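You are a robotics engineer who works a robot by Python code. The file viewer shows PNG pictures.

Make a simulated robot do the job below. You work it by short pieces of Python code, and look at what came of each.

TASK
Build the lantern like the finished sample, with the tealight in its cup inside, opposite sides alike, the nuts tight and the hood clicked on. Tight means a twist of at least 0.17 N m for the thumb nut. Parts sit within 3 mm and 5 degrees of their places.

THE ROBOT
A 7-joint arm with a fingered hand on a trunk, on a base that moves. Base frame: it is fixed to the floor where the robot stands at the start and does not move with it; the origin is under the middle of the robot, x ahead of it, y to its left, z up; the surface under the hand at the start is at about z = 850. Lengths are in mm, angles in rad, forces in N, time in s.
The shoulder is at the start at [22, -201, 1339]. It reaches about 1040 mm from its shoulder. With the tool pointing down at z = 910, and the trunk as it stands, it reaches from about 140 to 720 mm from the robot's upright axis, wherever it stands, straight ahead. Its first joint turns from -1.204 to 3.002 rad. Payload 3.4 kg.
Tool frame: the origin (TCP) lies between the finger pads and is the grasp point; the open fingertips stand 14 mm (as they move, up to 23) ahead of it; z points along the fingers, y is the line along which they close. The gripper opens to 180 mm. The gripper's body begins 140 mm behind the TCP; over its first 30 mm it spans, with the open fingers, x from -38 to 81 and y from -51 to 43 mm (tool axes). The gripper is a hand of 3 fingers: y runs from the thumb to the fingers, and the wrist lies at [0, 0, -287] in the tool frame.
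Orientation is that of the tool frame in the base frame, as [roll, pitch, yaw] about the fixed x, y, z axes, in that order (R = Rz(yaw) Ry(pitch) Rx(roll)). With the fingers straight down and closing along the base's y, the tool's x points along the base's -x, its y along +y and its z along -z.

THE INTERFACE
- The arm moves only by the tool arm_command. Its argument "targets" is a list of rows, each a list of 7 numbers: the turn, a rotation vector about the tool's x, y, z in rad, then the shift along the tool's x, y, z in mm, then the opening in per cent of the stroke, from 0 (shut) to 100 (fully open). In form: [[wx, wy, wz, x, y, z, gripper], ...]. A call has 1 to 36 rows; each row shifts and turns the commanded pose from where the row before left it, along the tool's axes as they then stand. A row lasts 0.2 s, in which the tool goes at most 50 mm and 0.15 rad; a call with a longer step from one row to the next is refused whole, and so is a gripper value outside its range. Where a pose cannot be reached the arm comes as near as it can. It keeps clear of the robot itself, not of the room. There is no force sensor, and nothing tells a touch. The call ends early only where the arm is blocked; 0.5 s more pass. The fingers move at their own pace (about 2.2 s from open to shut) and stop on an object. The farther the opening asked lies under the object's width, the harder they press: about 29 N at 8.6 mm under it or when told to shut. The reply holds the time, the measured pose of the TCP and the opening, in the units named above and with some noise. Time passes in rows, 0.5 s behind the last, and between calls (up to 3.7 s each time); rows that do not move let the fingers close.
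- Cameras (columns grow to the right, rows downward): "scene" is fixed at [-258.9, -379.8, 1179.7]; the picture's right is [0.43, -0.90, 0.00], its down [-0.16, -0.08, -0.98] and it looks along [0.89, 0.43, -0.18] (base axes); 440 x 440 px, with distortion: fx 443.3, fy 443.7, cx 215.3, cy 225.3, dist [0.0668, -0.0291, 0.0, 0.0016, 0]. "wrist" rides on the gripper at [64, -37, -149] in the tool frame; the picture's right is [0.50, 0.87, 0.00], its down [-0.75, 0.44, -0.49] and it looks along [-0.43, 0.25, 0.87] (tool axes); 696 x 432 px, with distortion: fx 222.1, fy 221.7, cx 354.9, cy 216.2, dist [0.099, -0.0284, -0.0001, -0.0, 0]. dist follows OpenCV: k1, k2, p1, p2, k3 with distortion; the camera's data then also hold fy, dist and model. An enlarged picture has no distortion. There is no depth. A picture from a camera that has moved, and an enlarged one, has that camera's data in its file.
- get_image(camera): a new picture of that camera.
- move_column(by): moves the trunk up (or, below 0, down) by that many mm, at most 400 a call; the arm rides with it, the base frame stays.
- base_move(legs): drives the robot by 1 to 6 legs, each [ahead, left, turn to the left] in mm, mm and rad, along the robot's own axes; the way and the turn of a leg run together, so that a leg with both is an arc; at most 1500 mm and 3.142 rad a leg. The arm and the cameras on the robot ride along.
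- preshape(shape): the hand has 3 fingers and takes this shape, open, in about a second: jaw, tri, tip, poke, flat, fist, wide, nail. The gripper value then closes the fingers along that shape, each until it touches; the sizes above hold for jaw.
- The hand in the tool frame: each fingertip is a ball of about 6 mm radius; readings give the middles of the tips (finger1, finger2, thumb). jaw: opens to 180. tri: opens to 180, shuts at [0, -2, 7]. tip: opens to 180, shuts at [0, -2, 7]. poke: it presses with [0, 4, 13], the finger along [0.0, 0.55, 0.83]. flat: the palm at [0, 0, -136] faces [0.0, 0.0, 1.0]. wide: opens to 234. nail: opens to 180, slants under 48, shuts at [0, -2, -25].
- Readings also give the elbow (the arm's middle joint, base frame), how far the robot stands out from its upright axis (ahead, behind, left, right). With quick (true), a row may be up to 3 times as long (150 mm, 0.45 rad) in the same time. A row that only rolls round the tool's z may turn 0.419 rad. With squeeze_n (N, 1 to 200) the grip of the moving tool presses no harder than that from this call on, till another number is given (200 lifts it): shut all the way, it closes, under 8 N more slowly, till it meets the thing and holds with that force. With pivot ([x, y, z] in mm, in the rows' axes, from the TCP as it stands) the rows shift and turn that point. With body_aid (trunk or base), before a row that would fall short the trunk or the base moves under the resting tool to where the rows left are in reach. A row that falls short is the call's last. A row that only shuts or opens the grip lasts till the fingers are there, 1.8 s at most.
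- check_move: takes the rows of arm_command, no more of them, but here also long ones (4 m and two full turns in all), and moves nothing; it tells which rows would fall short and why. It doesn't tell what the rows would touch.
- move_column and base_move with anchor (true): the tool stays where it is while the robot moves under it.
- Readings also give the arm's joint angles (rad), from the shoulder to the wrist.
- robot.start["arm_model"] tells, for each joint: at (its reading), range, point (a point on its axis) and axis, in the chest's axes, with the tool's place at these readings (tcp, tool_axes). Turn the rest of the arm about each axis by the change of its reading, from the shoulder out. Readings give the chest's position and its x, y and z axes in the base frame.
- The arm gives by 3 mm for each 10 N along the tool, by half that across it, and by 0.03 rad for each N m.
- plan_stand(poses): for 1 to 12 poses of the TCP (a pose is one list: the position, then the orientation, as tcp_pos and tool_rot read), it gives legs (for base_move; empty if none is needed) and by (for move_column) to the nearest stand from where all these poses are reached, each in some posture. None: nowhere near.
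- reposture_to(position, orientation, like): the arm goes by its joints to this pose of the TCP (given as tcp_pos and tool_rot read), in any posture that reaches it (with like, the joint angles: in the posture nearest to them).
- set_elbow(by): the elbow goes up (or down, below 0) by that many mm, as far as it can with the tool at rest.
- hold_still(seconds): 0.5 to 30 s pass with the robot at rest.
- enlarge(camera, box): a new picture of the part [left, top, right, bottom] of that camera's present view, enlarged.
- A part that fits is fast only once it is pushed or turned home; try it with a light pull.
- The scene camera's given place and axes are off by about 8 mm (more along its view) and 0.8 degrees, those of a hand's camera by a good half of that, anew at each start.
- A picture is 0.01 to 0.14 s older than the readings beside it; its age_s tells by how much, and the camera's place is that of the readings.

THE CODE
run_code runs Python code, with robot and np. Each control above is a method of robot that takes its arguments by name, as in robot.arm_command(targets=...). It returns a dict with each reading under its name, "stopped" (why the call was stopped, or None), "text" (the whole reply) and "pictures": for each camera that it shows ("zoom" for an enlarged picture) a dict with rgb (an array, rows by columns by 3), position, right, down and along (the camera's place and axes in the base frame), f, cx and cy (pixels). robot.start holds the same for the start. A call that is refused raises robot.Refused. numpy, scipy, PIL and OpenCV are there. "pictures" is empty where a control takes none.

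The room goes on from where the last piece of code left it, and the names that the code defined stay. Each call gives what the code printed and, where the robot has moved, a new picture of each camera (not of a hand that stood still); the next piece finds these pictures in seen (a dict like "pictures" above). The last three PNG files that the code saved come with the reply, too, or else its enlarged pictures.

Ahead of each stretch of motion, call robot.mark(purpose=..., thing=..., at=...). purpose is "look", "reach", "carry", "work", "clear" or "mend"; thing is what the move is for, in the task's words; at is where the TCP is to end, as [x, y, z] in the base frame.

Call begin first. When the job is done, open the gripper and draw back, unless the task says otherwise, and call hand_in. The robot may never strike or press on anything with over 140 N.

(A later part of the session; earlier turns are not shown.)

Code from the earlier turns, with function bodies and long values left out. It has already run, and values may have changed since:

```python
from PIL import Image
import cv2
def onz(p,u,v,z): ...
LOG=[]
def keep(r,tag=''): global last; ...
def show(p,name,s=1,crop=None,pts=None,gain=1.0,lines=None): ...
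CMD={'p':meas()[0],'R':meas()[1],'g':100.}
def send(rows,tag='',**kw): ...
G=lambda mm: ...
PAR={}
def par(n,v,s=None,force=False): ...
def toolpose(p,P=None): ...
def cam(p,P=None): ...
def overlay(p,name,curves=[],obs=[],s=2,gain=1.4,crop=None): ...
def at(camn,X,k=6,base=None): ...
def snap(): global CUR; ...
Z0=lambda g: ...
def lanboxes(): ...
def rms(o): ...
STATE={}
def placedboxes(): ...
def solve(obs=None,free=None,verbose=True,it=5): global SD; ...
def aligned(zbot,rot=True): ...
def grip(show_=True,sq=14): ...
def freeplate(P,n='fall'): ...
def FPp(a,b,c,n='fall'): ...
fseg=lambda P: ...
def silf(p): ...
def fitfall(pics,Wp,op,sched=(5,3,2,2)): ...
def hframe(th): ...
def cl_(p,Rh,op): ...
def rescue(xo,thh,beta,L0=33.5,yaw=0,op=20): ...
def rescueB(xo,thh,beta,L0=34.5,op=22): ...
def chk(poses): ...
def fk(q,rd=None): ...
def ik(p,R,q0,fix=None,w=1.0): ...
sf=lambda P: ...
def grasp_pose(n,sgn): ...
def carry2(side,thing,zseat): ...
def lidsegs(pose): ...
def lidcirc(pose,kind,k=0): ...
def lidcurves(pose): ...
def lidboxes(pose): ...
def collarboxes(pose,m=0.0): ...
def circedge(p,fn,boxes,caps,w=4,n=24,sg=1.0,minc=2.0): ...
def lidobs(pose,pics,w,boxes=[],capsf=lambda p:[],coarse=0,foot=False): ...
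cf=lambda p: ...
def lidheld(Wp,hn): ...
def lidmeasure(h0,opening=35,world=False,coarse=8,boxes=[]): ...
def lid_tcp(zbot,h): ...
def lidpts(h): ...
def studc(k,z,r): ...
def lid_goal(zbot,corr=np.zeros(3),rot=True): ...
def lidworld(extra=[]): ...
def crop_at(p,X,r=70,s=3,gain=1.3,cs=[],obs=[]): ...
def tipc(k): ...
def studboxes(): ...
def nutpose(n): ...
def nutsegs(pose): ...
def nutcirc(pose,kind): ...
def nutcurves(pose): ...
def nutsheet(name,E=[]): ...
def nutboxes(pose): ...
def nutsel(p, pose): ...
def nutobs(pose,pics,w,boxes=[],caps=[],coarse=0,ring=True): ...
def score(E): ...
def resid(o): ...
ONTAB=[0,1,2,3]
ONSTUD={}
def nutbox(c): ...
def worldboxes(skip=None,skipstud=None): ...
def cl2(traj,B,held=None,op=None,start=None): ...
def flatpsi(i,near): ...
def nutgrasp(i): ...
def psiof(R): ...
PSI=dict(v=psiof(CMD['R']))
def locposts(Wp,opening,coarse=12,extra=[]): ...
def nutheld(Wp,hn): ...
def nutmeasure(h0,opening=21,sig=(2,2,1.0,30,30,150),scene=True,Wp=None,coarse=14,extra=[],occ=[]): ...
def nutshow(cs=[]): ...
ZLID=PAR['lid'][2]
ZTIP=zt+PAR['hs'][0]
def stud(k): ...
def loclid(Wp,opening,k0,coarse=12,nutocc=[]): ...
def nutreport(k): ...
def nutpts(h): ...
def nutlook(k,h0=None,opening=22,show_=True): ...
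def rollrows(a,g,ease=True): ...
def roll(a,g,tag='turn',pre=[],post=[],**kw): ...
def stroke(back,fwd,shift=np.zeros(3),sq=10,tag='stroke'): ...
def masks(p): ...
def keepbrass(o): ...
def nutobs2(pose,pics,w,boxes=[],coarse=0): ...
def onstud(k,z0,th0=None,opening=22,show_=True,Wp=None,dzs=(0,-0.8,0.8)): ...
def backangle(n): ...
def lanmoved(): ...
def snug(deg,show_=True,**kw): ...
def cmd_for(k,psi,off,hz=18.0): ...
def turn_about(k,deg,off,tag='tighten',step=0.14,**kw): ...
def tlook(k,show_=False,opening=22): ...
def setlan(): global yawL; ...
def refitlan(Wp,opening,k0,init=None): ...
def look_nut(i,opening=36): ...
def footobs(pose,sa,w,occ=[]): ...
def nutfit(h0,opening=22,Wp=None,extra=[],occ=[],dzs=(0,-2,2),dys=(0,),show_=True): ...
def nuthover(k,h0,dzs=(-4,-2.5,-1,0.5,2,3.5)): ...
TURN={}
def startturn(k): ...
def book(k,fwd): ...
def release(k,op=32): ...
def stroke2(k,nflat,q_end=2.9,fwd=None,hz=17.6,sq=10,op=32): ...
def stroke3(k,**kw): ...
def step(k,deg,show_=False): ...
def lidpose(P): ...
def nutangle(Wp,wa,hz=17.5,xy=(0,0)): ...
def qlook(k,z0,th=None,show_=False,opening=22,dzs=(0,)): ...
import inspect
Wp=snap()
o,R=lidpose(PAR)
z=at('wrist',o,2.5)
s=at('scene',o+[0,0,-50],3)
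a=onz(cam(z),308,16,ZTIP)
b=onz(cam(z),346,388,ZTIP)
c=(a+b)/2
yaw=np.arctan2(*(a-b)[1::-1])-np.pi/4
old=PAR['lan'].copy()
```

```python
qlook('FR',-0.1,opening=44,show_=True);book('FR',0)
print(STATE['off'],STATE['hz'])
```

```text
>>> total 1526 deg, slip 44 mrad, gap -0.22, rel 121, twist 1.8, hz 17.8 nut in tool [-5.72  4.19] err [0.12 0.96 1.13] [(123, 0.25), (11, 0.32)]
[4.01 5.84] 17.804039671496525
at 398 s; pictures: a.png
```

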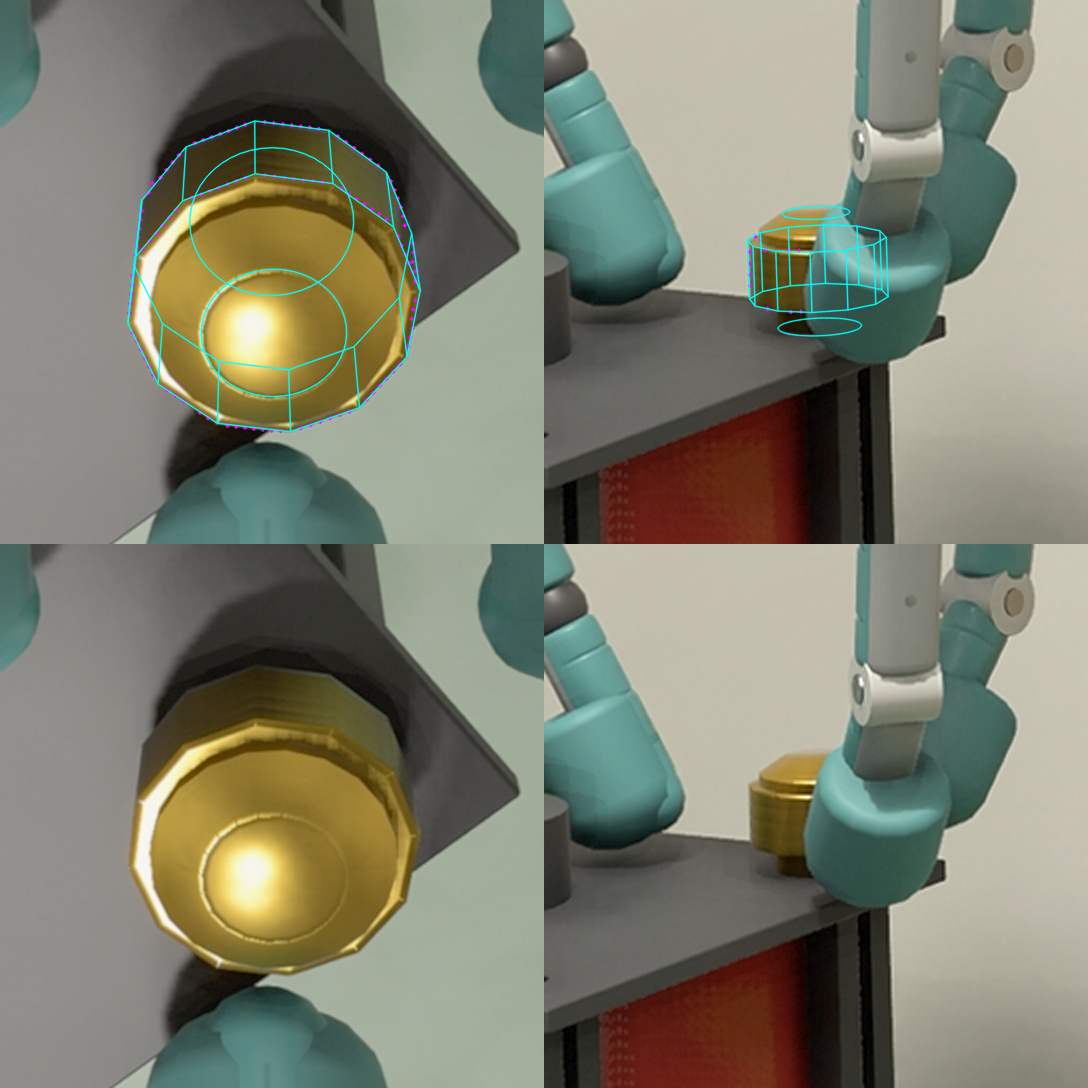

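```python
k='FR'
b=np.pi/6+((STATE['rel']-262+25+262)%523.6-262)/1000
pt,_=toolpose(STATE['W']);tgt=stud(k)+[0,0,ZLID-0.2+17.4];sh=tgt-pt;print(sh,b)
s=CMD['R'].T@sh
robot.mark(purpose='work',thing='thumb nut',at=list(map(float,CMD['p']+sh)))
rows=[[0,0,-b/3,*map(float,s),G(44)],[0,0,-b/3,0,0,0,G(38)],[0,0,-b/3,0,0,0,G(33)],Z0(G(28.9)),Z0(0)]
c=robot.check_move(targets=rows);print(c['text'][:100])
r=send(rows,'regrip',squeeze_n=16);PSI['v']+=b;print(r['fingertips'])
qlook(k,-0.1,show_=True);book(k,0);TURN[k]['lag']=0;lanmoved()
```

```text
[-4.01 -5.84 -0.38] 0.40782048040412944
every row is in reach
fingertips at the last pose, as now bent (base frame): [[584.0, 135.0, 991.0],
t 400.6 tcp [556.4 128.9 995.9] err [-0.83  1.27 -0.6 ] rot err mrad [0.66 6.05 0.24] open 22.3 stopped None q [1.208, 0.808, -1.288, 2.133, 1.363, -1.716, 2.295]
[[15.5, 8.0, 6.6], [-13.2, 7.5, 6.6], [0.2, -15.0, 5.6]]
>>> total 1528 deg, slip -36 mrad, gap -0.21, rel 201, twist 1.5, hz 16.0 nut in tool [0.5  0.48] err [-0.57  0.98 -0.24] [(79, 0.48), (8, 0.35)]
lantern moved [-0.31 -0.23 -0.03] [(171, 0.19), (236, 0.2), (173, 0.2)]
at 401 s; pictures: scene, wrist, a.png
```

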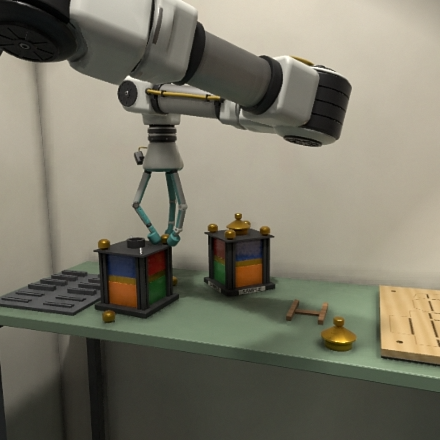

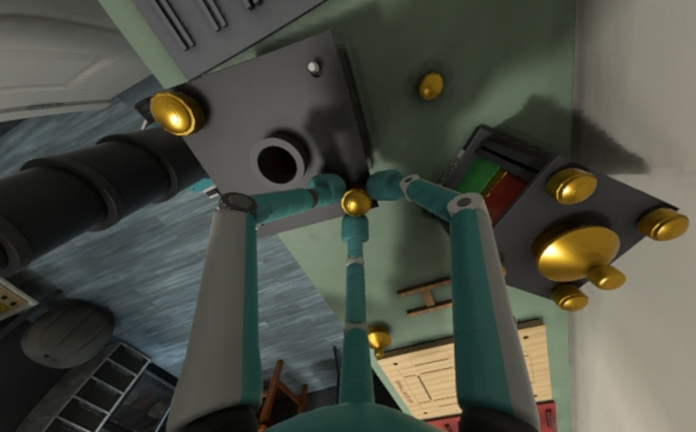

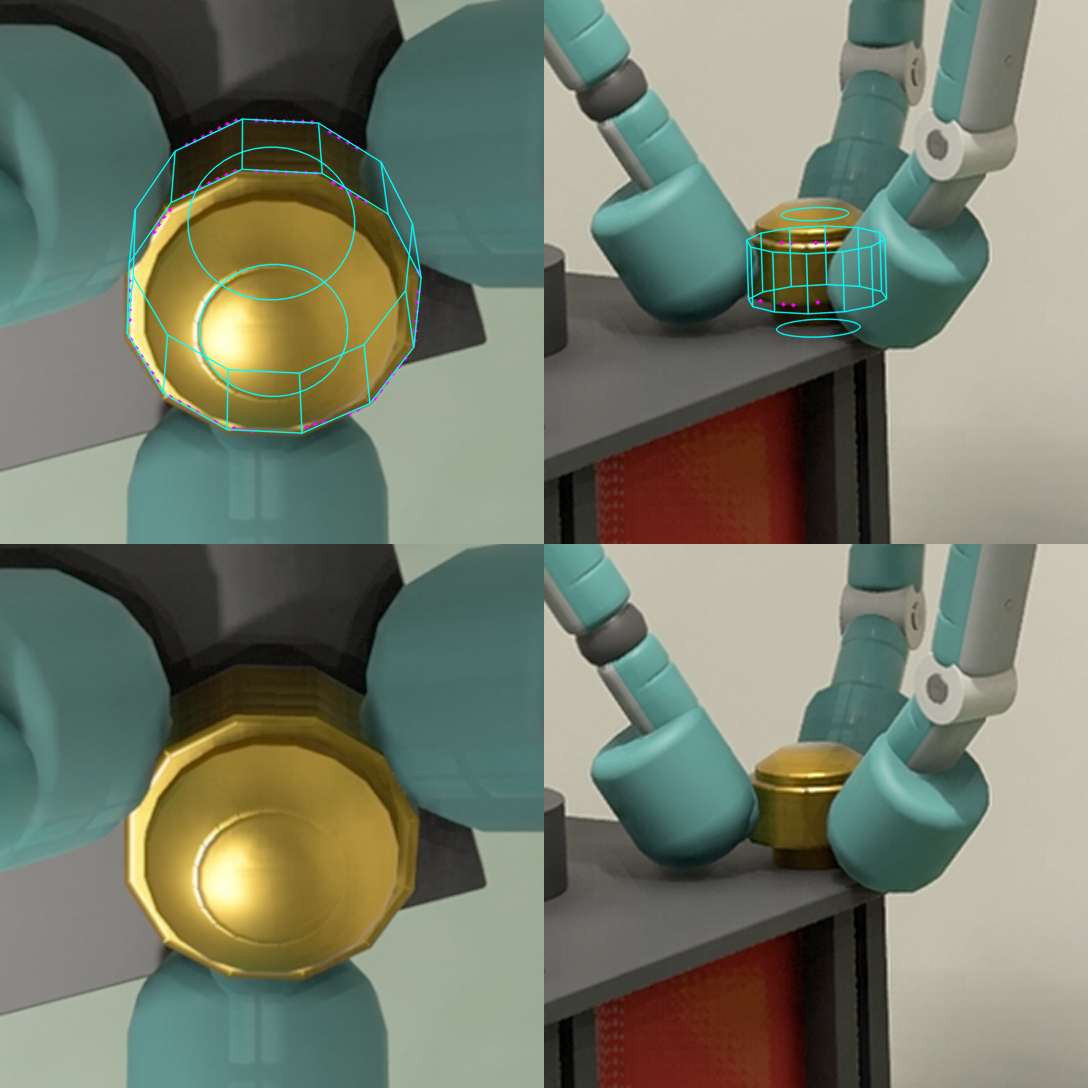

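```python
send([[0,0,0,0,0,3.2,0]],'down')
qlook(k,-0.1,show_=False);book(k,0);print(last['fingertips'])
T0=STATE['twist']
step(k,12,show_=True);lanmoved();print(TURN[k]['lag'])
```

```text
t 401.1 tcp [556.7 128.7 995.7] err [-0.53  1.07  2.4 ] rot err mrad [2.02 4.58 0.25] open 22.1 stopped None q [1.206, 0.81, -1.288, 2.131, 1.361, -1.714, 2.292]
>>> total 1527 deg, slip 14 mrad, gap -0.21, rel 214, twist 2.6, hz 15.9 nut in tool [0.4  0.13] err [-0.26  0.79  2.81] [(79, 0.59), (8, 0.35)]
[[15.5, 8.0, 6.6], [-12.9, 7.4, 7.5], [0.2, -15.0, 5.6]]
t 401.8 tcp [556.1 128.6 995.4] err [-1.13  0.97  2.1 ] rot err mrad [2.4  4.93 7.68] open 22.1 stopped None q [1.192, 0.806, -1.271, 2.131, 1.356, -1.723, 2.492]
[[15.7, 5.9, 6.8], [-11.9, 9.9, 7.5], [0.2, -15.0, 5.6]] [0.524, -5.411]
>>> total 1527 deg, slip 224 mrad, gap -0.31, rel 432, twist 8.3, hz 15.9 nut in tool [0.94 0.07] err [-0.72  0.54  2.72] [(81, 0.49), (7, 0.44)]
lantern moved [-0.3  -0.23 -0.02] [(171, 0.2), (238, 0.2), (172, 0.21)]
224.07576852759712
at 402 s; pictures: scene, wrist, a.png
```

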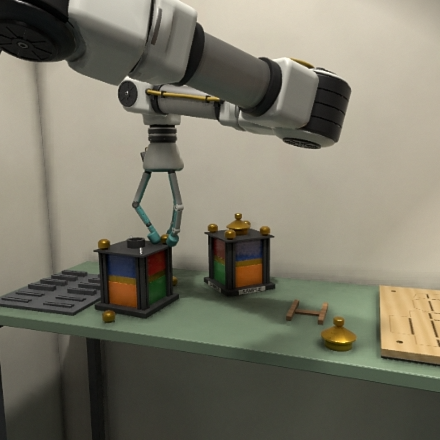

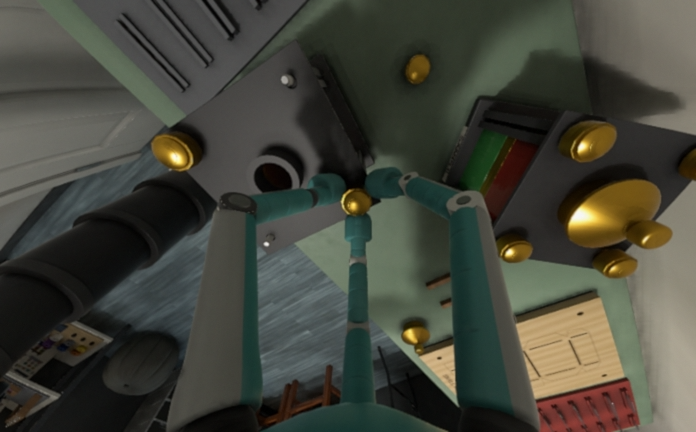

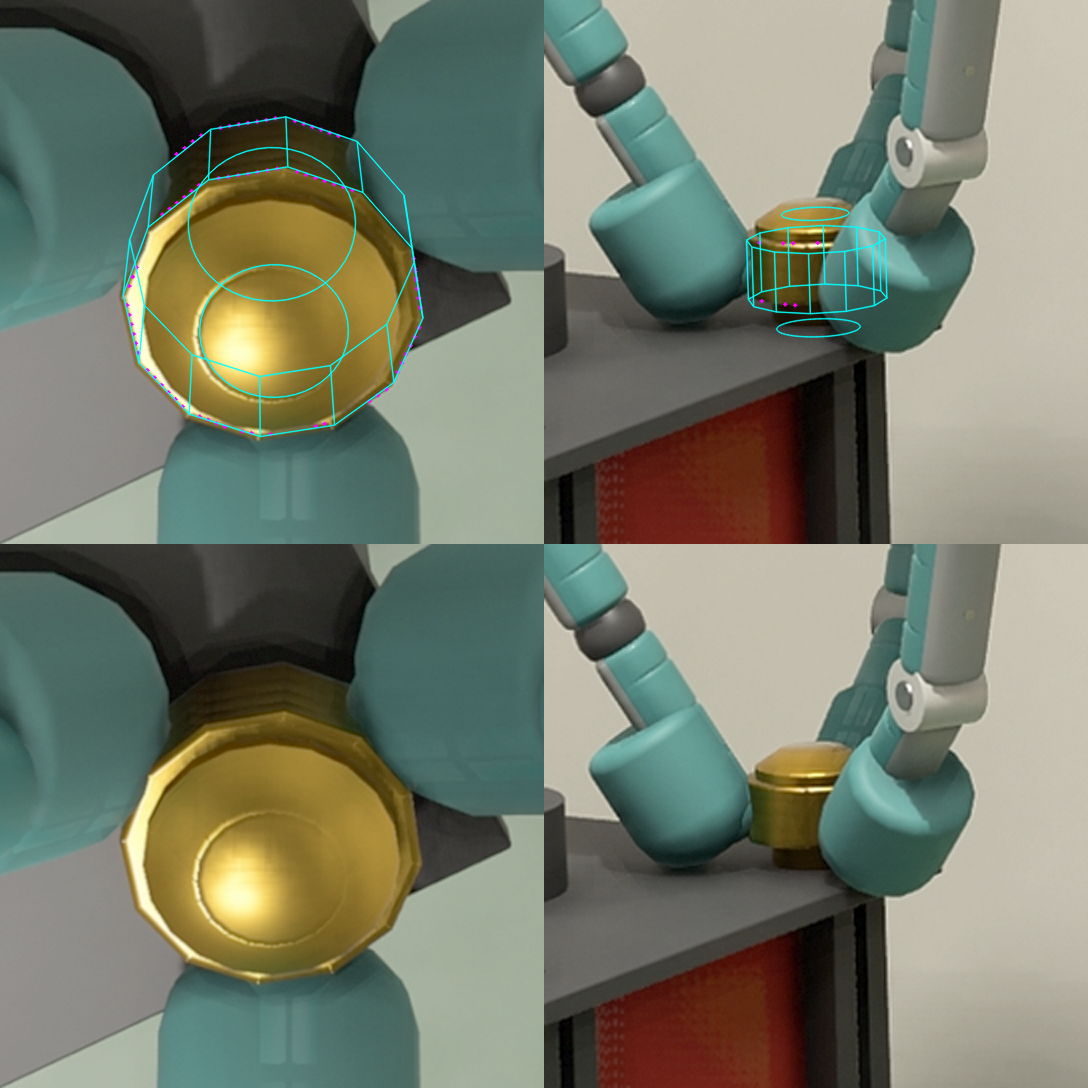

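```python
o,R=lidpose(PAR)
s_old=seen.get('zoom')
print([k for k in seen])
# same view as before
import copy
s1=at('scene',np.array([513.36,178.21,ZLID-50]),3)
show(s1,'a.png',2)
s0=np.array(Image.open('b.png'))
Image.fromarray(cv2.resize(s0,None,fx=2,fy=2,interpolation=cv2.INTER_CUBIC)).save('c.png')
d=np.abs(s0.astype(int)-s1['rgb'].astype(int)).sum(2);Image.fromarray(cv2.resize(np.clip(d*2,0,255).astype(np.uint8),None,fx=2,fy=2)).save('d.png')
```

```text
['scene', 'wrist']
at 402 s; pictures: a.png, c.png, d.png
```

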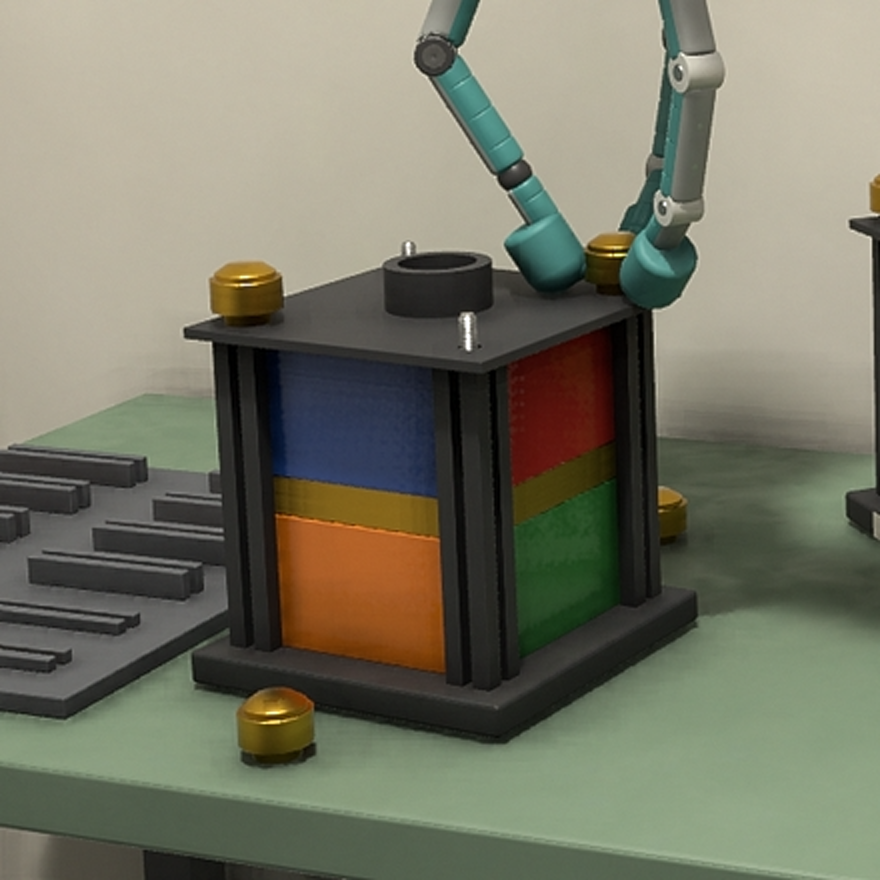

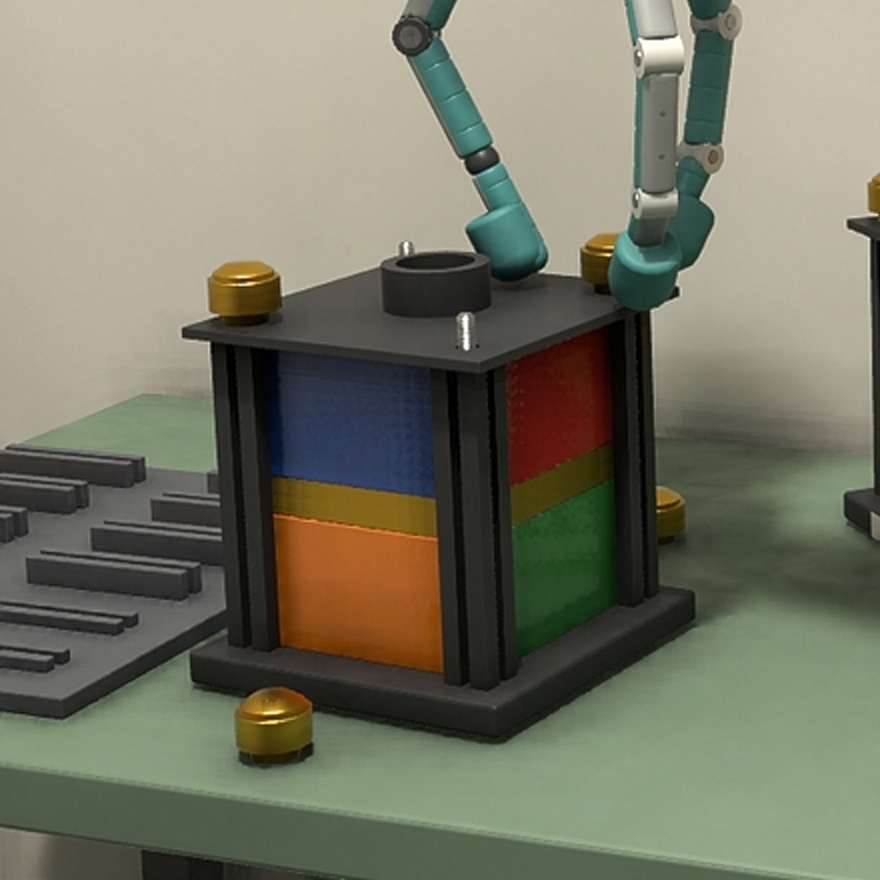

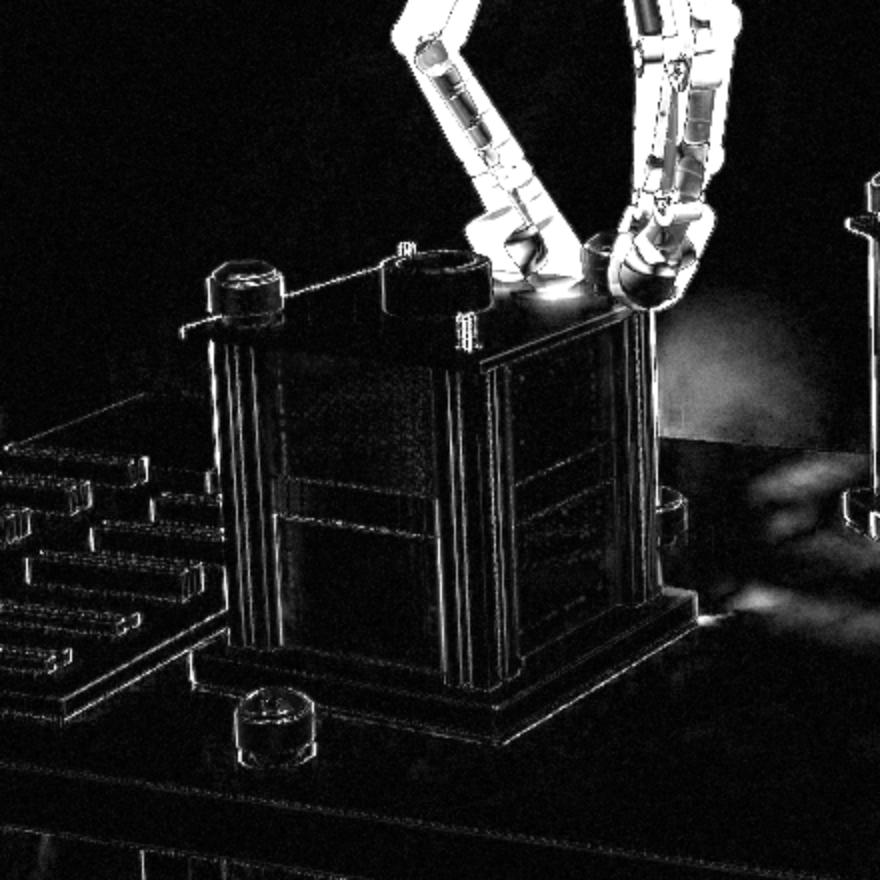

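```python
robot.mark(purpose='clear',thing='thumb nut',at=list(map(float,CMD['p'])))
release(k,40)
ONSTUD['FR']=ZLID-0.2;print(ONSTUD,ONTAB)
```

```text
t 403.8 tcp [557.2 128.6 995.8] err [-0.03  0.97  2.5 ] rot err mrad [4.3  3.72 2.69] open 38.3 stopped None q [1.192, 0.806, -1.272, 2.128, 1.354, -1.723, 2.496]
>>> spring-back 4.1 mrad (reading 5) = 0.14 N m lateral [-1.85 -0.01  1.21] [[23.6, 13.2, 7.2], [-23.0, 12.1, 7.3], [-0.4, -26.0, 8.4]]
>>> total 1526 deg, slip 3 mrad, gap -0.10, rel 439, twist 4.2, hz 14.5 nut in tool [-0.66 -0.87] err [1.13 0.55 1.51] [(120, 0.22), (16, 0.35)]
{'NL': np.float64(980.2280485649105), 'FR': np.float64(980.2280485649105)} [0, 3]
at 404 s; pictures: scene, wrist, 2113_zoom.png, 2114_zoom.png, 2115_zoom.png
```

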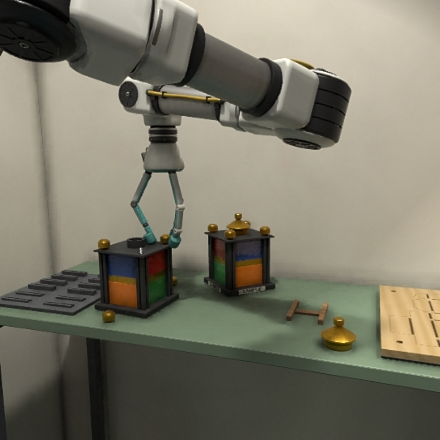

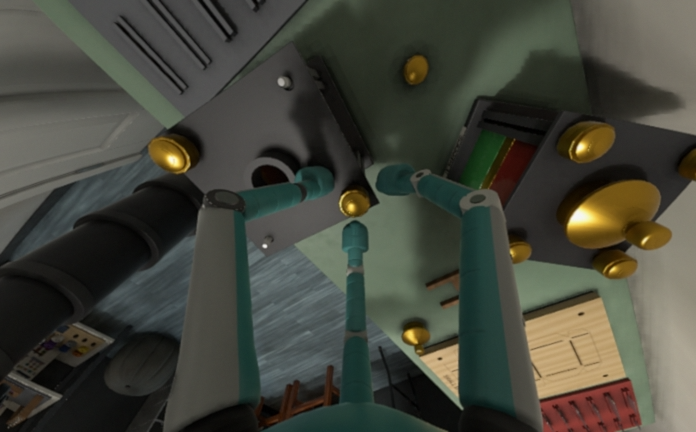

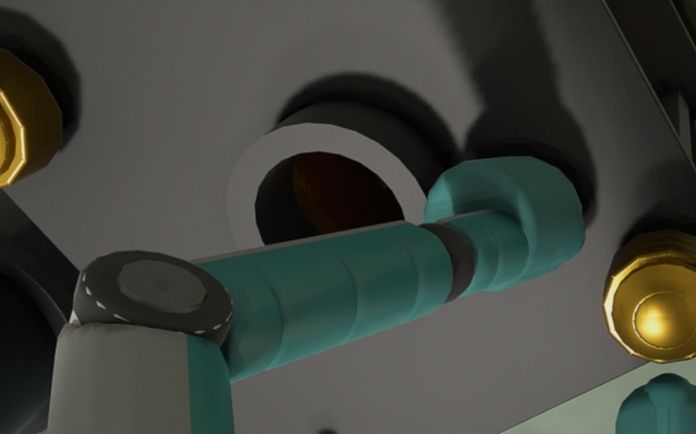

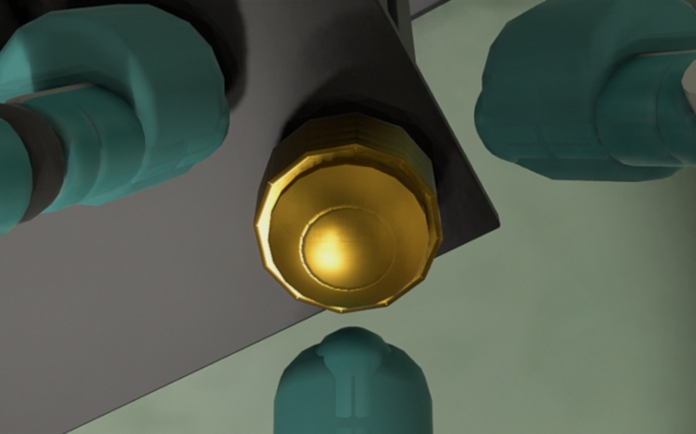

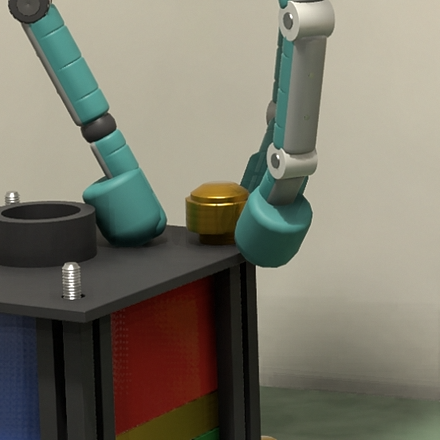

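```python
for i,(t,r) in enumerate(LOG):
    if i>=118: print(i,t[:14].ljust(14),'%.1f'%r['time_s'],np.array(r['tcp_pos']),'yaw %.3f'%r['tool_rot'][2],'op %.1f'%r['opening'],' '.join('%.3f'%q for q in r['joint angles']),[f[:2] for f in r['fingertips']])
```

```text
119 turn           268.4 [ 459.8  217.8 1003.1] yaw 0.522 op 22.9 1.237 0.628 -1.368 2.306 1.363 -1.751 2.876 [[14.8, 8.6], [-14.0, 9.3], [0.5, -15.2]]
120 stroke         277.4 [ 461.3  215.1 1000.4] yaw 0.526 op 23.9 1.234 0.634 -1.370 2.307 1.360 -1.747 2.868 [[14.8, 8.6], [-12.7, 7.9], [0.1, -17.5]]
121 stroke         285.6 [ 460.1  215.7 1001.8] yaw 0.567 op 20.1 1.229 0.630 -1.370 2.304 1.353 -1.752 2.827 [[12.3, 8.7], [-12.7, 9.0], [0.2, -17.3]]
122 stroke         294.6 [459.8 214.8 999. ] yaw 0.487 op 25.7 1.227 0.627 -1.370 2.306 1.349 -1.756 2.909 [[15.3, 9.4], [-14.3, 7.3], [-0.3, -17.2]]
123 stroke         301.8 [459.6 215.5 999.1] yaw -2.987 op 23.7 1.365 0.648 -1.504 2.307 1.403 -1.641 0.119 [[13.5, 9.5], [-13.9, 7.2], [0.0, -16.4]]
124 snug           302.7 [459.6 215.3 999.1] yaw 2.910 op 23.7 1.353 0.648 -1.496 2.307 1.395 -1.648 0.504 [[15.3, 8.3], [-12.8, 7.0], [0.0, -16.4]]
125 snug           303.5 [459.5 215.2 999. ] yaw 2.529 op 23.7 1.332 0.644 -1.473 2.306 1.389 -1.665 0.880 [[15.3, 8.3], [-13.0, 8.4], [0.0, -16.4]]
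126 snug           304.4 [459.1 215.4 999.2] yaw 2.289 op 23.6 1.318 0.642 -1.459 2.307 1.384 -1.677 1.121 [[13.6, 7.5], [-14.3, 7.0], [0.0, -16.4]]
127 snug           305.2 [459.2 215.3 999.1] yaw 1.904 op 23.6 1.293 0.641 -1.435 2.306 1.375 -1.696 1.503 [[13.6, 7.5], [-14.3, 7.0], [0.0, -16.4]]
128 snug           306.0 [460.5 216.4 999.3] yaw 1.520 op 23.6 1.285 0.639 -1.426 2.306 1.372 -1.703 1.883 [[14.8, 6.6], [-14.3, 7.0], [0.0, -16.4]]
129 snug           306.8 [458.9 215.5 998.2] yaw 1.138 op 23.6 1.258 0.635 -1.401 2.306 1.365 -1.724 2.260 [[15.7, 6.2], [-12.1, 7.5], [0.0, -16.4]]
130 snug           307.6 [458.4 215.3 998.2] yaw 0.821 op 23.7 1.237 0.630 -1.381 2.306 1.356 -1.745 2.578 [[15.7, 6.2], [-12.1, 7.5], [0.0, -16.4]]
131 snug           308.4 [459.9 214.5 998.1] yaw 0.480 op 23.7 1.227 0.628 -1.368 2.307 1.354 -1.752 2.918 [[16.8, 5.0], [-11.3, 9.1], [0.0, -16.4]]
132 open           310.1 [ 459.5  215.5 1000.7] yaw 0.473 op 31.7 1.229 0.630 -1.367 2.307 1.354 -1.752 2.922 [[18.6, 9.8], [-19.1, 12.0], [-0.9, -21.4]]
133 regrip         312.9 [ 458.7  216.6 1000. ] yaw 2.430 op 21.9 1.332 0.642 -1.473 2.307 1.391 -1.665 0.984 [[13.2, 7.0], [-15.9, 8.9], [-0.1, -13.7]]
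134 snug           313.9 [458.7 215.5 998. ] yaw 2.017 op 22.5 1.304 0.642 -1.447 2.306 1.382 -1.684 1.389 [[14.8, 2.0], [-10.7, 12.4], [-0.1, -13.7]]
135 snug           314.8 [457.5 218.3 998.4] yaw 1.758 op 22.5 1.286 0.637 -1.431 2.306 1.374 -1.696 1.651 [[12.7, 0.9], [-10.3, 15.6], [-0.3, -12.8]]
136 open           316.2 [458.8 216.7 997.8] yaw 1.752 op 33.1 1.286 0.641 -1.431 2.306 1.375 -1.698 1.653 [[18.2, 5.5], [-14.7, 18.0], [0.0, -19.0]]
137 open           317.1 [458.7 217.  997.8] yaw 1.752 op 41.1 1.286 0.639 -1.431 2.306 1.375 -1.698 1.653 [[24.4, 13.1], [-22.9, 13.6], [-0.1, -27.1]]
138 regrip         319.8 [463.1 213.3 998.5] yaw 2.958 op 20.8 1.347 0.649 -1.496 2.300 1.391 -1.644 0.445 [[16.5, 10.4], [-11.2, 7.8], [0.2, -14.7]]
139 tighten        321.1 [463.2 211.9 998.5] yaw 2.550 op 21.4 1.321 0.651 -1.471 2.302 1.379 -1.665 0.853 [[18.6, 4.7], [-9.0, 10.2], [-0.2, -14.4]]
140 tighten        322.4 [454.6 219.5 998.6] yaw 2.236 op 15.8 1.314 0.646 -1.464 2.309 1.384 -1.665 1.175 [[11.2, 10.4], [-5.5, -8.0], [-1.0, -5.3]]
141 open           324.0 [462.6 214.8 998.3] yaw 2.226 op 44.3 1.318 0.648 -1.464 2.304 1.381 -1.674 1.180 [[25.0, 14.7], [-23.7, 13.6], [0.6, -28.3]]
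142 regrip         325.9 [465.3 221.  998.1] yaw 2.301 op 25.1 1.321 0.628 -1.466 2.279 1.382 -1.669 1.100 [[13.6, 8.4], [-13.7, 8.1], [0.4, -14.8]]
143 check          326.7 [465.3 219.6 998.6] yaw 1.917 op 24.8 1.299 0.621 -1.443 2.279 1.372 -1.693 1.484 [[15.6, 3.9], [-9.9, 12.5], [-0.3, -15.1]]
144 open           327.9 [463.8 221.5 997.9] yaw 1.917 op 43.1 1.297 0.621 -1.443 2.279 1.374 -1.691 1.484 [[23.9, 12.6], [-22.6, 13.8], [0.1, -26.5]]
145 reach nut2     331.8 [467.4  -1.  871.7] yaw -2.749 op 37.3 1.080 1.197 -1.618 2.354 1.073 -1.349 -0.548 [[21.6, 11.7], [-20.8, 12.9], [-0.3, -24.4]]
146 grip nut2      333.6 [468.6  -0.1 868.9] yaw -2.749 op 23.8 1.077 1.194 -1.620 2.347 1.070 -1.346 -0.550 [[14.3, 8.1], [-13.6, 7.6], [-0.2, -16.8]]
147 lift nut2      334.8 [468.5  -1.1 886.2] yaw -2.749 op 23.2 1.100 1.208 -1.599 2.372 1.105 -1.370 -0.553 [[15.3, 8.1], [-13.6, 7.6], [-0.2, -16.8]]
148 carry nut2     339.0 [ 561.1  134.5 1013.8] yaw -0.872 op 23.3 1.414 0.815 -1.478 2.122 1.457 -1.613 -2.342 [[14.0, 9.8], [-13.3, 8.5], [-0.1, -16.4]]
149 nut on stud    339.9 [ 561.2  134.7 1005. ] yaw -0.873 op 23.3 1.398 0.815 -1.487 2.122 1.438 -1.600 -2.342 [[14.0, 9.8], [-13.3, 8.5], [-0.1, -16.4]]
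150 nut on stud    340.7 [ 562.   134.6 1000.7] yaw -0.872 op 23.5 1.393 0.813 -1.491 2.119 1.429 -1.595 -2.346 [[14.3, 8.8], [-13.3, 8.5], [-0.1, -16.4]]
151 turn           344.0 [ 561.4  133.3 1000.7] yaw 0.216 op 22.5 1.192 0.784 -1.253 2.110 1.360 -1.740 2.817 [[14.0, 7.6], [-12.4, 8.3], [1.0, -17.7]]
152 open           345.3 [ 561.9  133.7 1000.3] yaw 0.216 op 32.3 1.190 0.784 -1.253 2.110 1.358 -1.740 2.817 [[18.8, 10.6], [-19.2, 11.3], [0.1, -21.5]]
153 stroke         353.1 [ 559.5  134.3 1000.3] yaw 0.148 op 22.2 1.197 0.785 -1.264 2.115 1.358 -1.735 2.890 [[15.3, 9.2], [-13.0, 7.5], [1.2, -15.6]]
154 open           354.7 [ 561.9  134.3 1000.7] yaw 0.152 op 29.7 1.197 0.787 -1.262 2.115 1.358 -1.735 2.885 [[18.3, 11.1], [-20.1, 11.5], [0.7, -21.9]]
155 stroke         362.7 [560.7 135.1 999.5] yaw 0.155 op 21.4 1.190 0.780 -1.258 2.114 1.351 -1.742 2.885 [[14.3, 7.5], [-14.3, 8.4], [0.4, -16.1]]
156 open           364.2 [ 560.7  136.3 1001.2] yaw 0.155 op 32.2 1.192 0.780 -1.257 2.112 1.356 -1.744 2.883 [[19.7, 12.3], [-18.6, 10.7], [-0.3, -22.5]]
157 stroke         371.4 [560.8 134.  998.3] yaw 0.160 op 22.1 1.187 0.782 -1.253 2.110 1.356 -1.740 2.873 [[14.1, 8.3], [-12.9, 7.7], [0.8, -15.5]]
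158 open           372.8 [562.3 134.1 999.6] yaw 0.161 op 33.2 1.189 0.784 -1.253 2.110 1.356 -1.740 2.871 [[18.1, 10.3], [-19.0, 11.6], [0.8, -21.9]]
159 stroke         379.6 [561.8 133.3 998.1] yaw 2.398 op 25.6 1.293 0.810 -1.381 2.119 1.391 -1.653 0.653 [[14.6, 9.1], [-12.8, 8.0], [0.0, -16.4]]
160 tighten        390.4 [563.2 134.6 998.1] yaw 2.014 op 25.3 1.272 0.805 -1.354 2.117 1.382 -1.672 1.033 [[13.7, 7.9], [-13.1, 7.0], [-0.2, -17.1]]
161 tighten        391.4 [563.1 133.1 996.9] yaw 1.627 op 25.3 1.250 0.801 -1.330 2.117 1.372 -1.691 1.419 [[14.8, 6.9], [-13.1, 7.0], [-0.2, -17.1]]
162 tighten        392.3 [562.6 132.6 996.8] yaw 1.245 op 25.2 1.243 0.796 -1.325 2.114 1.370 -1.696 1.799 [[14.5, 6.2], [-11.9, 7.9], [-0.2, -17.1]]
163 tighten        393.0 [562.8 133.6 997.1] yaw 1.002 op 25.2 1.229 0.791 -1.307 2.110 1.367 -1.710 2.039 [[14.5, 6.2], [-11.9, 7.9], [-0.2, -17.1]]
164 tighten        393.9 [562.4 133.6 997.1] yaw 0.761 op 25.2 1.211 0.789 -1.288 2.114 1.358 -1.721 2.279 [[14.5, 6.2], [-11.9, 7.9], [-0.2, -17.1]]
165 tighten        394.7 [562.4 134.  997.1] yaw 0.553 op 25.2 1.197 0.785 -1.272 2.114 1.351 -1.731 2.485 [[14.5, 6.2], [-11.9, 7.9], [-0.2, -17.1]]
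166 tighten        395.7 [562.1 137.3 997. ] yaw 0.344 op 21.6 1.204 0.782 -1.276 2.114 1.354 -1.726 2.698 [[11.8, 10.0], [-8.3, -12.4], [0.1, -12.5]]
167 open after sli 397.7 [560.3 134.3 998. ] yaw 0.340 op 44.6 1.204 0.785 -1.276 2.114 1.358 -1.730 2.702 [[23.5, 14.6], [-25.5, 15.2], [-0.5, -27.7]]
168 regrip         400.6 [556.4 128.9 995.9] yaw 0.745 op 22.3 1.208 0.808 -1.288 2.133 1.363 -1.716 2.295 [[15.5, 8.0], [-13.2, 7.5], [0.2, -15.0]]
169 down           401.1 [556.7 128.7 995.7] yaw 0.745 op 22.1 1.206 0.810 -1.288 2.131 1.361 -1.714 2.292 [[15.5, 8.0], [-12.9, 7.4], [0.2, -15.0]]
170 tighten        401.8 [556.1 128.6 995.4] yaw 0.543 op 22.1 1.192 0.806 -1.271 2.131 1.356 -1.723 2.492 [[15.7, 5.9], [-11.9, 9.9], [0.2, -15.0]]
171 open           403.8 [557.2 128.6 995.8] yaw 0.538 op 38.3 1.192 0.806 -1.272 2.128 1.354 -1.723 2.496 [[23.6, 13.2], [-23.0, 12.1], [-0.4, -26.0]]
at 404 s; pictures: none, as the robot has not moved
```

```python
b=(STATE['rel']-75)/1000
robot.mark(purpose='work',thing='thumb nut',at=list(map(float,CMD['p']+[0,0,1.5])))
rows=[[0,0,-b/2,0,0,-3.5,G(38)],[0,0,-b/2,0,0,0,G(33)],Z0(G(28.9)),Z0(0),[0,0,0,0,0,2.0,0]]
c=robot.check_move(targets=rows);print(c['text'][:22])
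r=send(rows,'regrip',squeeze_n=16);PSI['v']+=b;print(r['fingertips'])
qlook(k,-0.1);book(k,0);TURN[k]['lag']=0
step(k,13,show_=True);lanmoved();print(TURN[k]['lag'])
```

```text
every row is in reach

Traceback (most recent call last):
  File "code204", line 5, in <module>
    r=send(rows,'regrip',squeeze_n=16);PSI['v']+=b;print(r['fingertips'])
  File "code14", line 51, in send
    r=keep(robot.arm_command(targets=rows,**kw),tag)
           ~~~~~~~~~~~~~~~~~^^^^^^^^^^^^^^^^^^^
Refused: row 1 steps farther than a row can; nothing moved
at 404 s; pictures: scene, wrist
```

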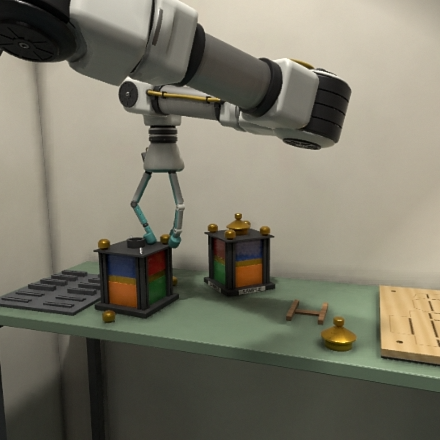

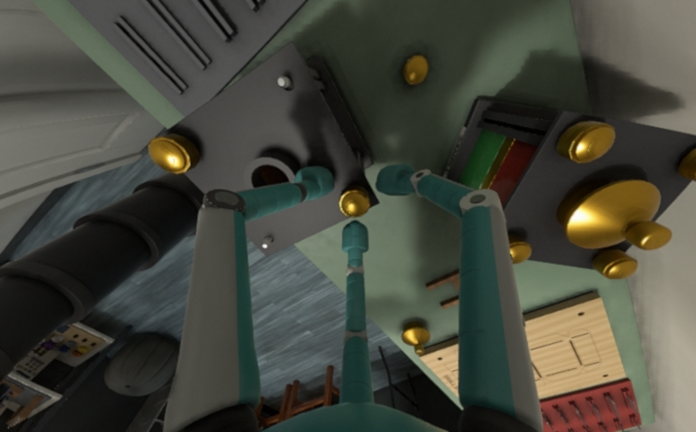

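```python
rows=[[0,0,-b/3,0,0,-3.5,G(38)],[0,0,-b/3,0,0,0,G(35)],[0,0,-b/3,0,0,0,G(32)],Z0(G(28.9)),Z0(0),[0,0,0,0,0,2.0,0]]
r=send(rows,'regrip',squeeze_n=16);PSI['v']+=b;print(r['fingertips'])
qlook(k,-0.1);book(k,0);TURN[k]['lag']=0
step(k,13,show_=True);lanmoved();print(TURN[k]['lag'])
```

```text
t 406.2 tcp [558.3 129.6 996.7] err [1.07 1.97 1.9 ] rot err mrad [-0.2  -1.87  3.38] open 23.0 stopped None q [1.22, 0.813, -1.304, 2.135, 1.361, -1.703, 2.14]
[[13.8, 7.7, 7.0], [-13.9, 8.3, 7.0], [0.4, -16.1, 5.2]]
>>> total 1526 deg, slip 9 mrad, gap -0.21, rel 84, twist 3.8, hz 16.9 nut in tool [-0.43 -0.17] err [0.53 1.19 2.36] [(80, 0.5), (9, 0.33)]
t 407.1 tcp [557.6 127.9 996.9] err [0.37 0.27 2.1 ] rot err mrad [ 1.09 -0.41  6.28] open 22.9 stopped None q [1.206, 0.808, -1.286, 2.133, 1.358, -1.714, 2.36]
[[14.6, 6.3, 6.9], [-10.8, 10.2, 6.1], [0.4, -16.1, 5.2]] [0.698, -5.236]
>>> total 1527 deg, slip 205 mrad, gap -0.23, rel 286, twist 6.5, hz 16.6 nut in tool [ 0.41 -0.19] err [-0.08  0.56  2.03] [(69, 0.5), (9, 0.33)]
lantern moved [-0.29 -0.23  0.01] [(171, 0.2), (238, 0.19), (171, 0.19)]
204.72875689596788
at 407 s; pictures: scene, wrist, a.png
```

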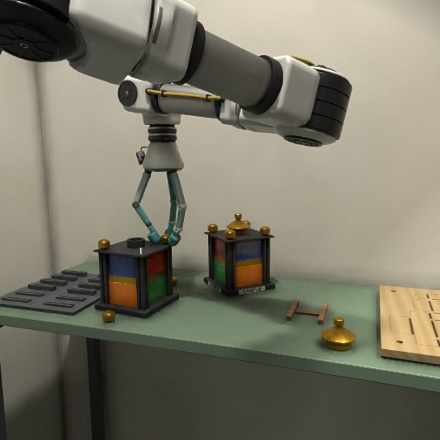

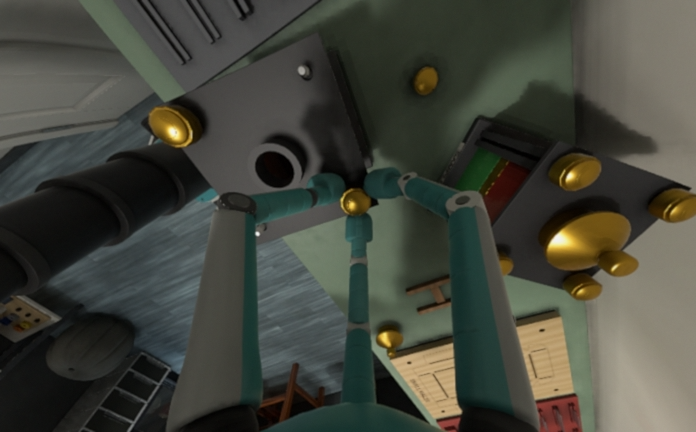

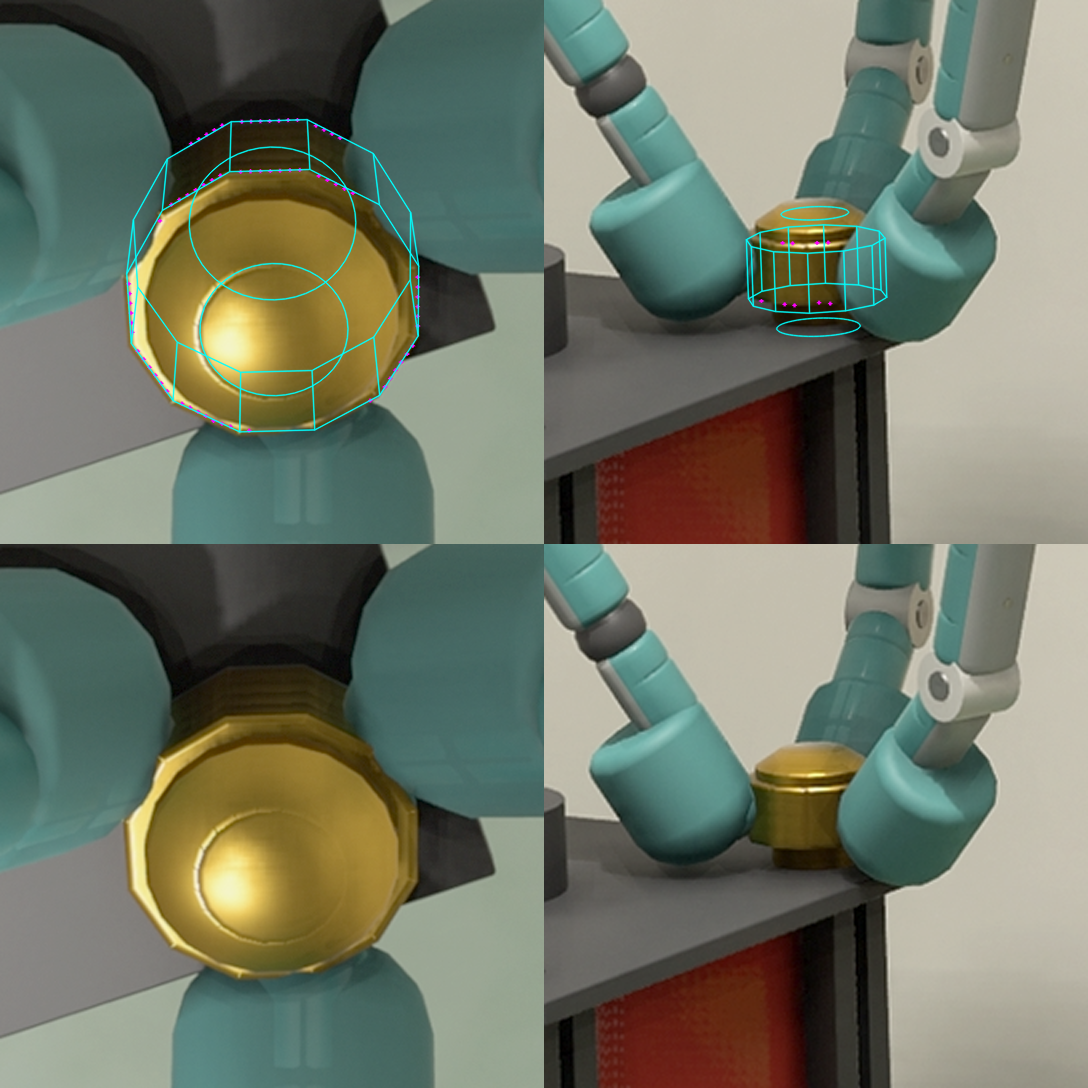

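```python
step(k,9.5,show_=True);lanmoved();print(TURN[k]['lag'])
```

```text
t 407.9 tcp [558.9 128.  996.1] err [1.67 0.37 1.3 ] rot err mrad [ 1.01 -0.58 13.08] open 22.8 stopped None q [1.196, 0.805, -1.274, 2.133, 1.353, -1.723, 2.519]
[[15.0, 5.2, 5.8], [-10.9, 11.3, 5.8], [0.4, -16.1, 5.2]] [0.524, -5.411]
>>> total 1527 deg, slip 162 mrad, gap -0.26, rel 441, twist 13.9, hz 16.5 nut in tool [-0.46 -0.14] err [0.59 1.06 1.91] [(67, 0.15), (9, 0.41)]
lantern moved [-0.28 -0.23 -0.06] [(171, 0.19), (237, 0.19), (173, 0.21)]
366.85976352775947
at 408 s; pictures: scene, wrist, a.png
```

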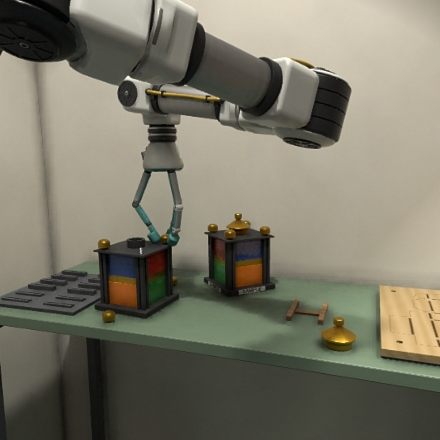

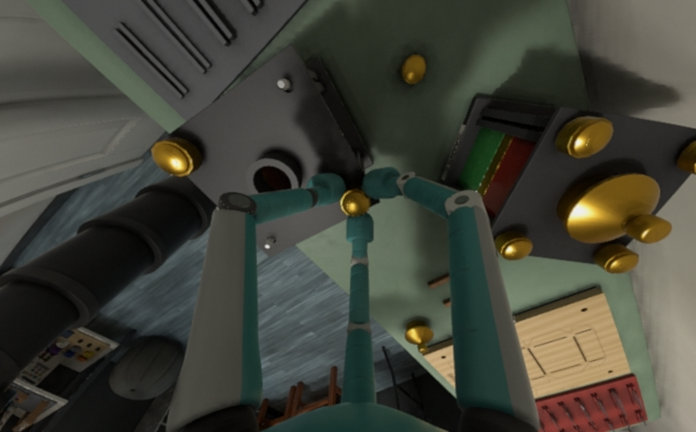

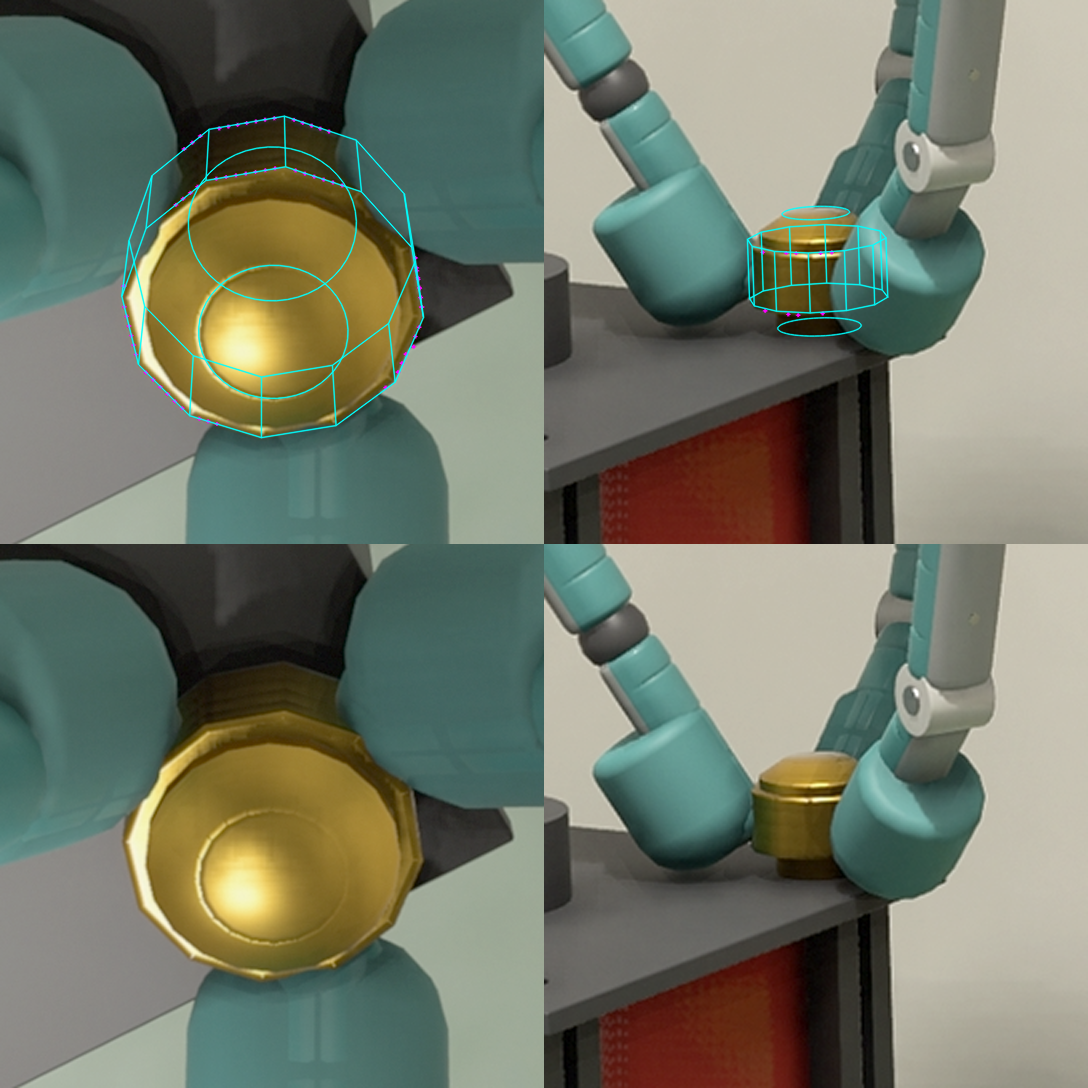

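```python
Wp=STATE['W'];i=3;n='nut3';pose=nutpose(n);print(PAR[n])
wa=at('wrist',PAR[n][:3]+[0,0,12],6);sa=at('scene',PAR[n][:3]+[0,0,12],6)
p0=PAR[n].copy();best=None
BX=lanboxes()+placedboxes()+lidboxes(lidpose)
for th in range(0,523,105):
    par(n,np.r_[p0[:5],th],[2,2,0.15,0.1,0.1,200],force=True)
    for w,c in((3,14),(4,0),(3,0),(2,0)):
        E=nutobs(pose,[wa],w,[],[],c,ring=False)+nutobs(pose,[sa],w,BX,[],0,ring=False);solve(E,[n],False)
    s=score(E);print(th,PAR[n],round(s),[rms(e) for e in E])
    if best is None or s>best[0]: best=(s,PAR[n].copy(),E)
PAR[n]=best[1];overlay(wa,'a.png',nutcurves(pose),best[2][:1],s=1.5);overlay(sa,'b.png',nutcurves(pose),best[2][1:],s=1.5)
print(np.degrees(PSI['v']),CMD['p'])
```

```text
[ 658.85  177.06  851.06    0.      0.   -224.34]
0 [ 658.89  177.43  851.08    0.      0.   -250.48] 61 [(57, 0.28), (10, 0.55), (8, 0.5)]
105 [658.89 177.45 851.08   0.     0.   268.28] 62 [(57, 0.19), (8, 0.56), (7, 0.44)]
210 [658.89 177.45 851.08   0.     0.   269.31] 62 [(57, 0.19), (8, 0.55), (7, 0.44)]
315 [658.89 177.45 851.08   0.     0.   270.17] 61 [(57, 0.19), (7, 0.64), (7, 0.45)]
420 [658.89 177.45 851.08   0.     0.   271.  ] 61 [(57, 0.19), (7, 0.64), (7, 0.46)]
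-150.9556890634216 [557.23 127.63 994.8 ]
at 408 s; pictures: a.png, b.png
```

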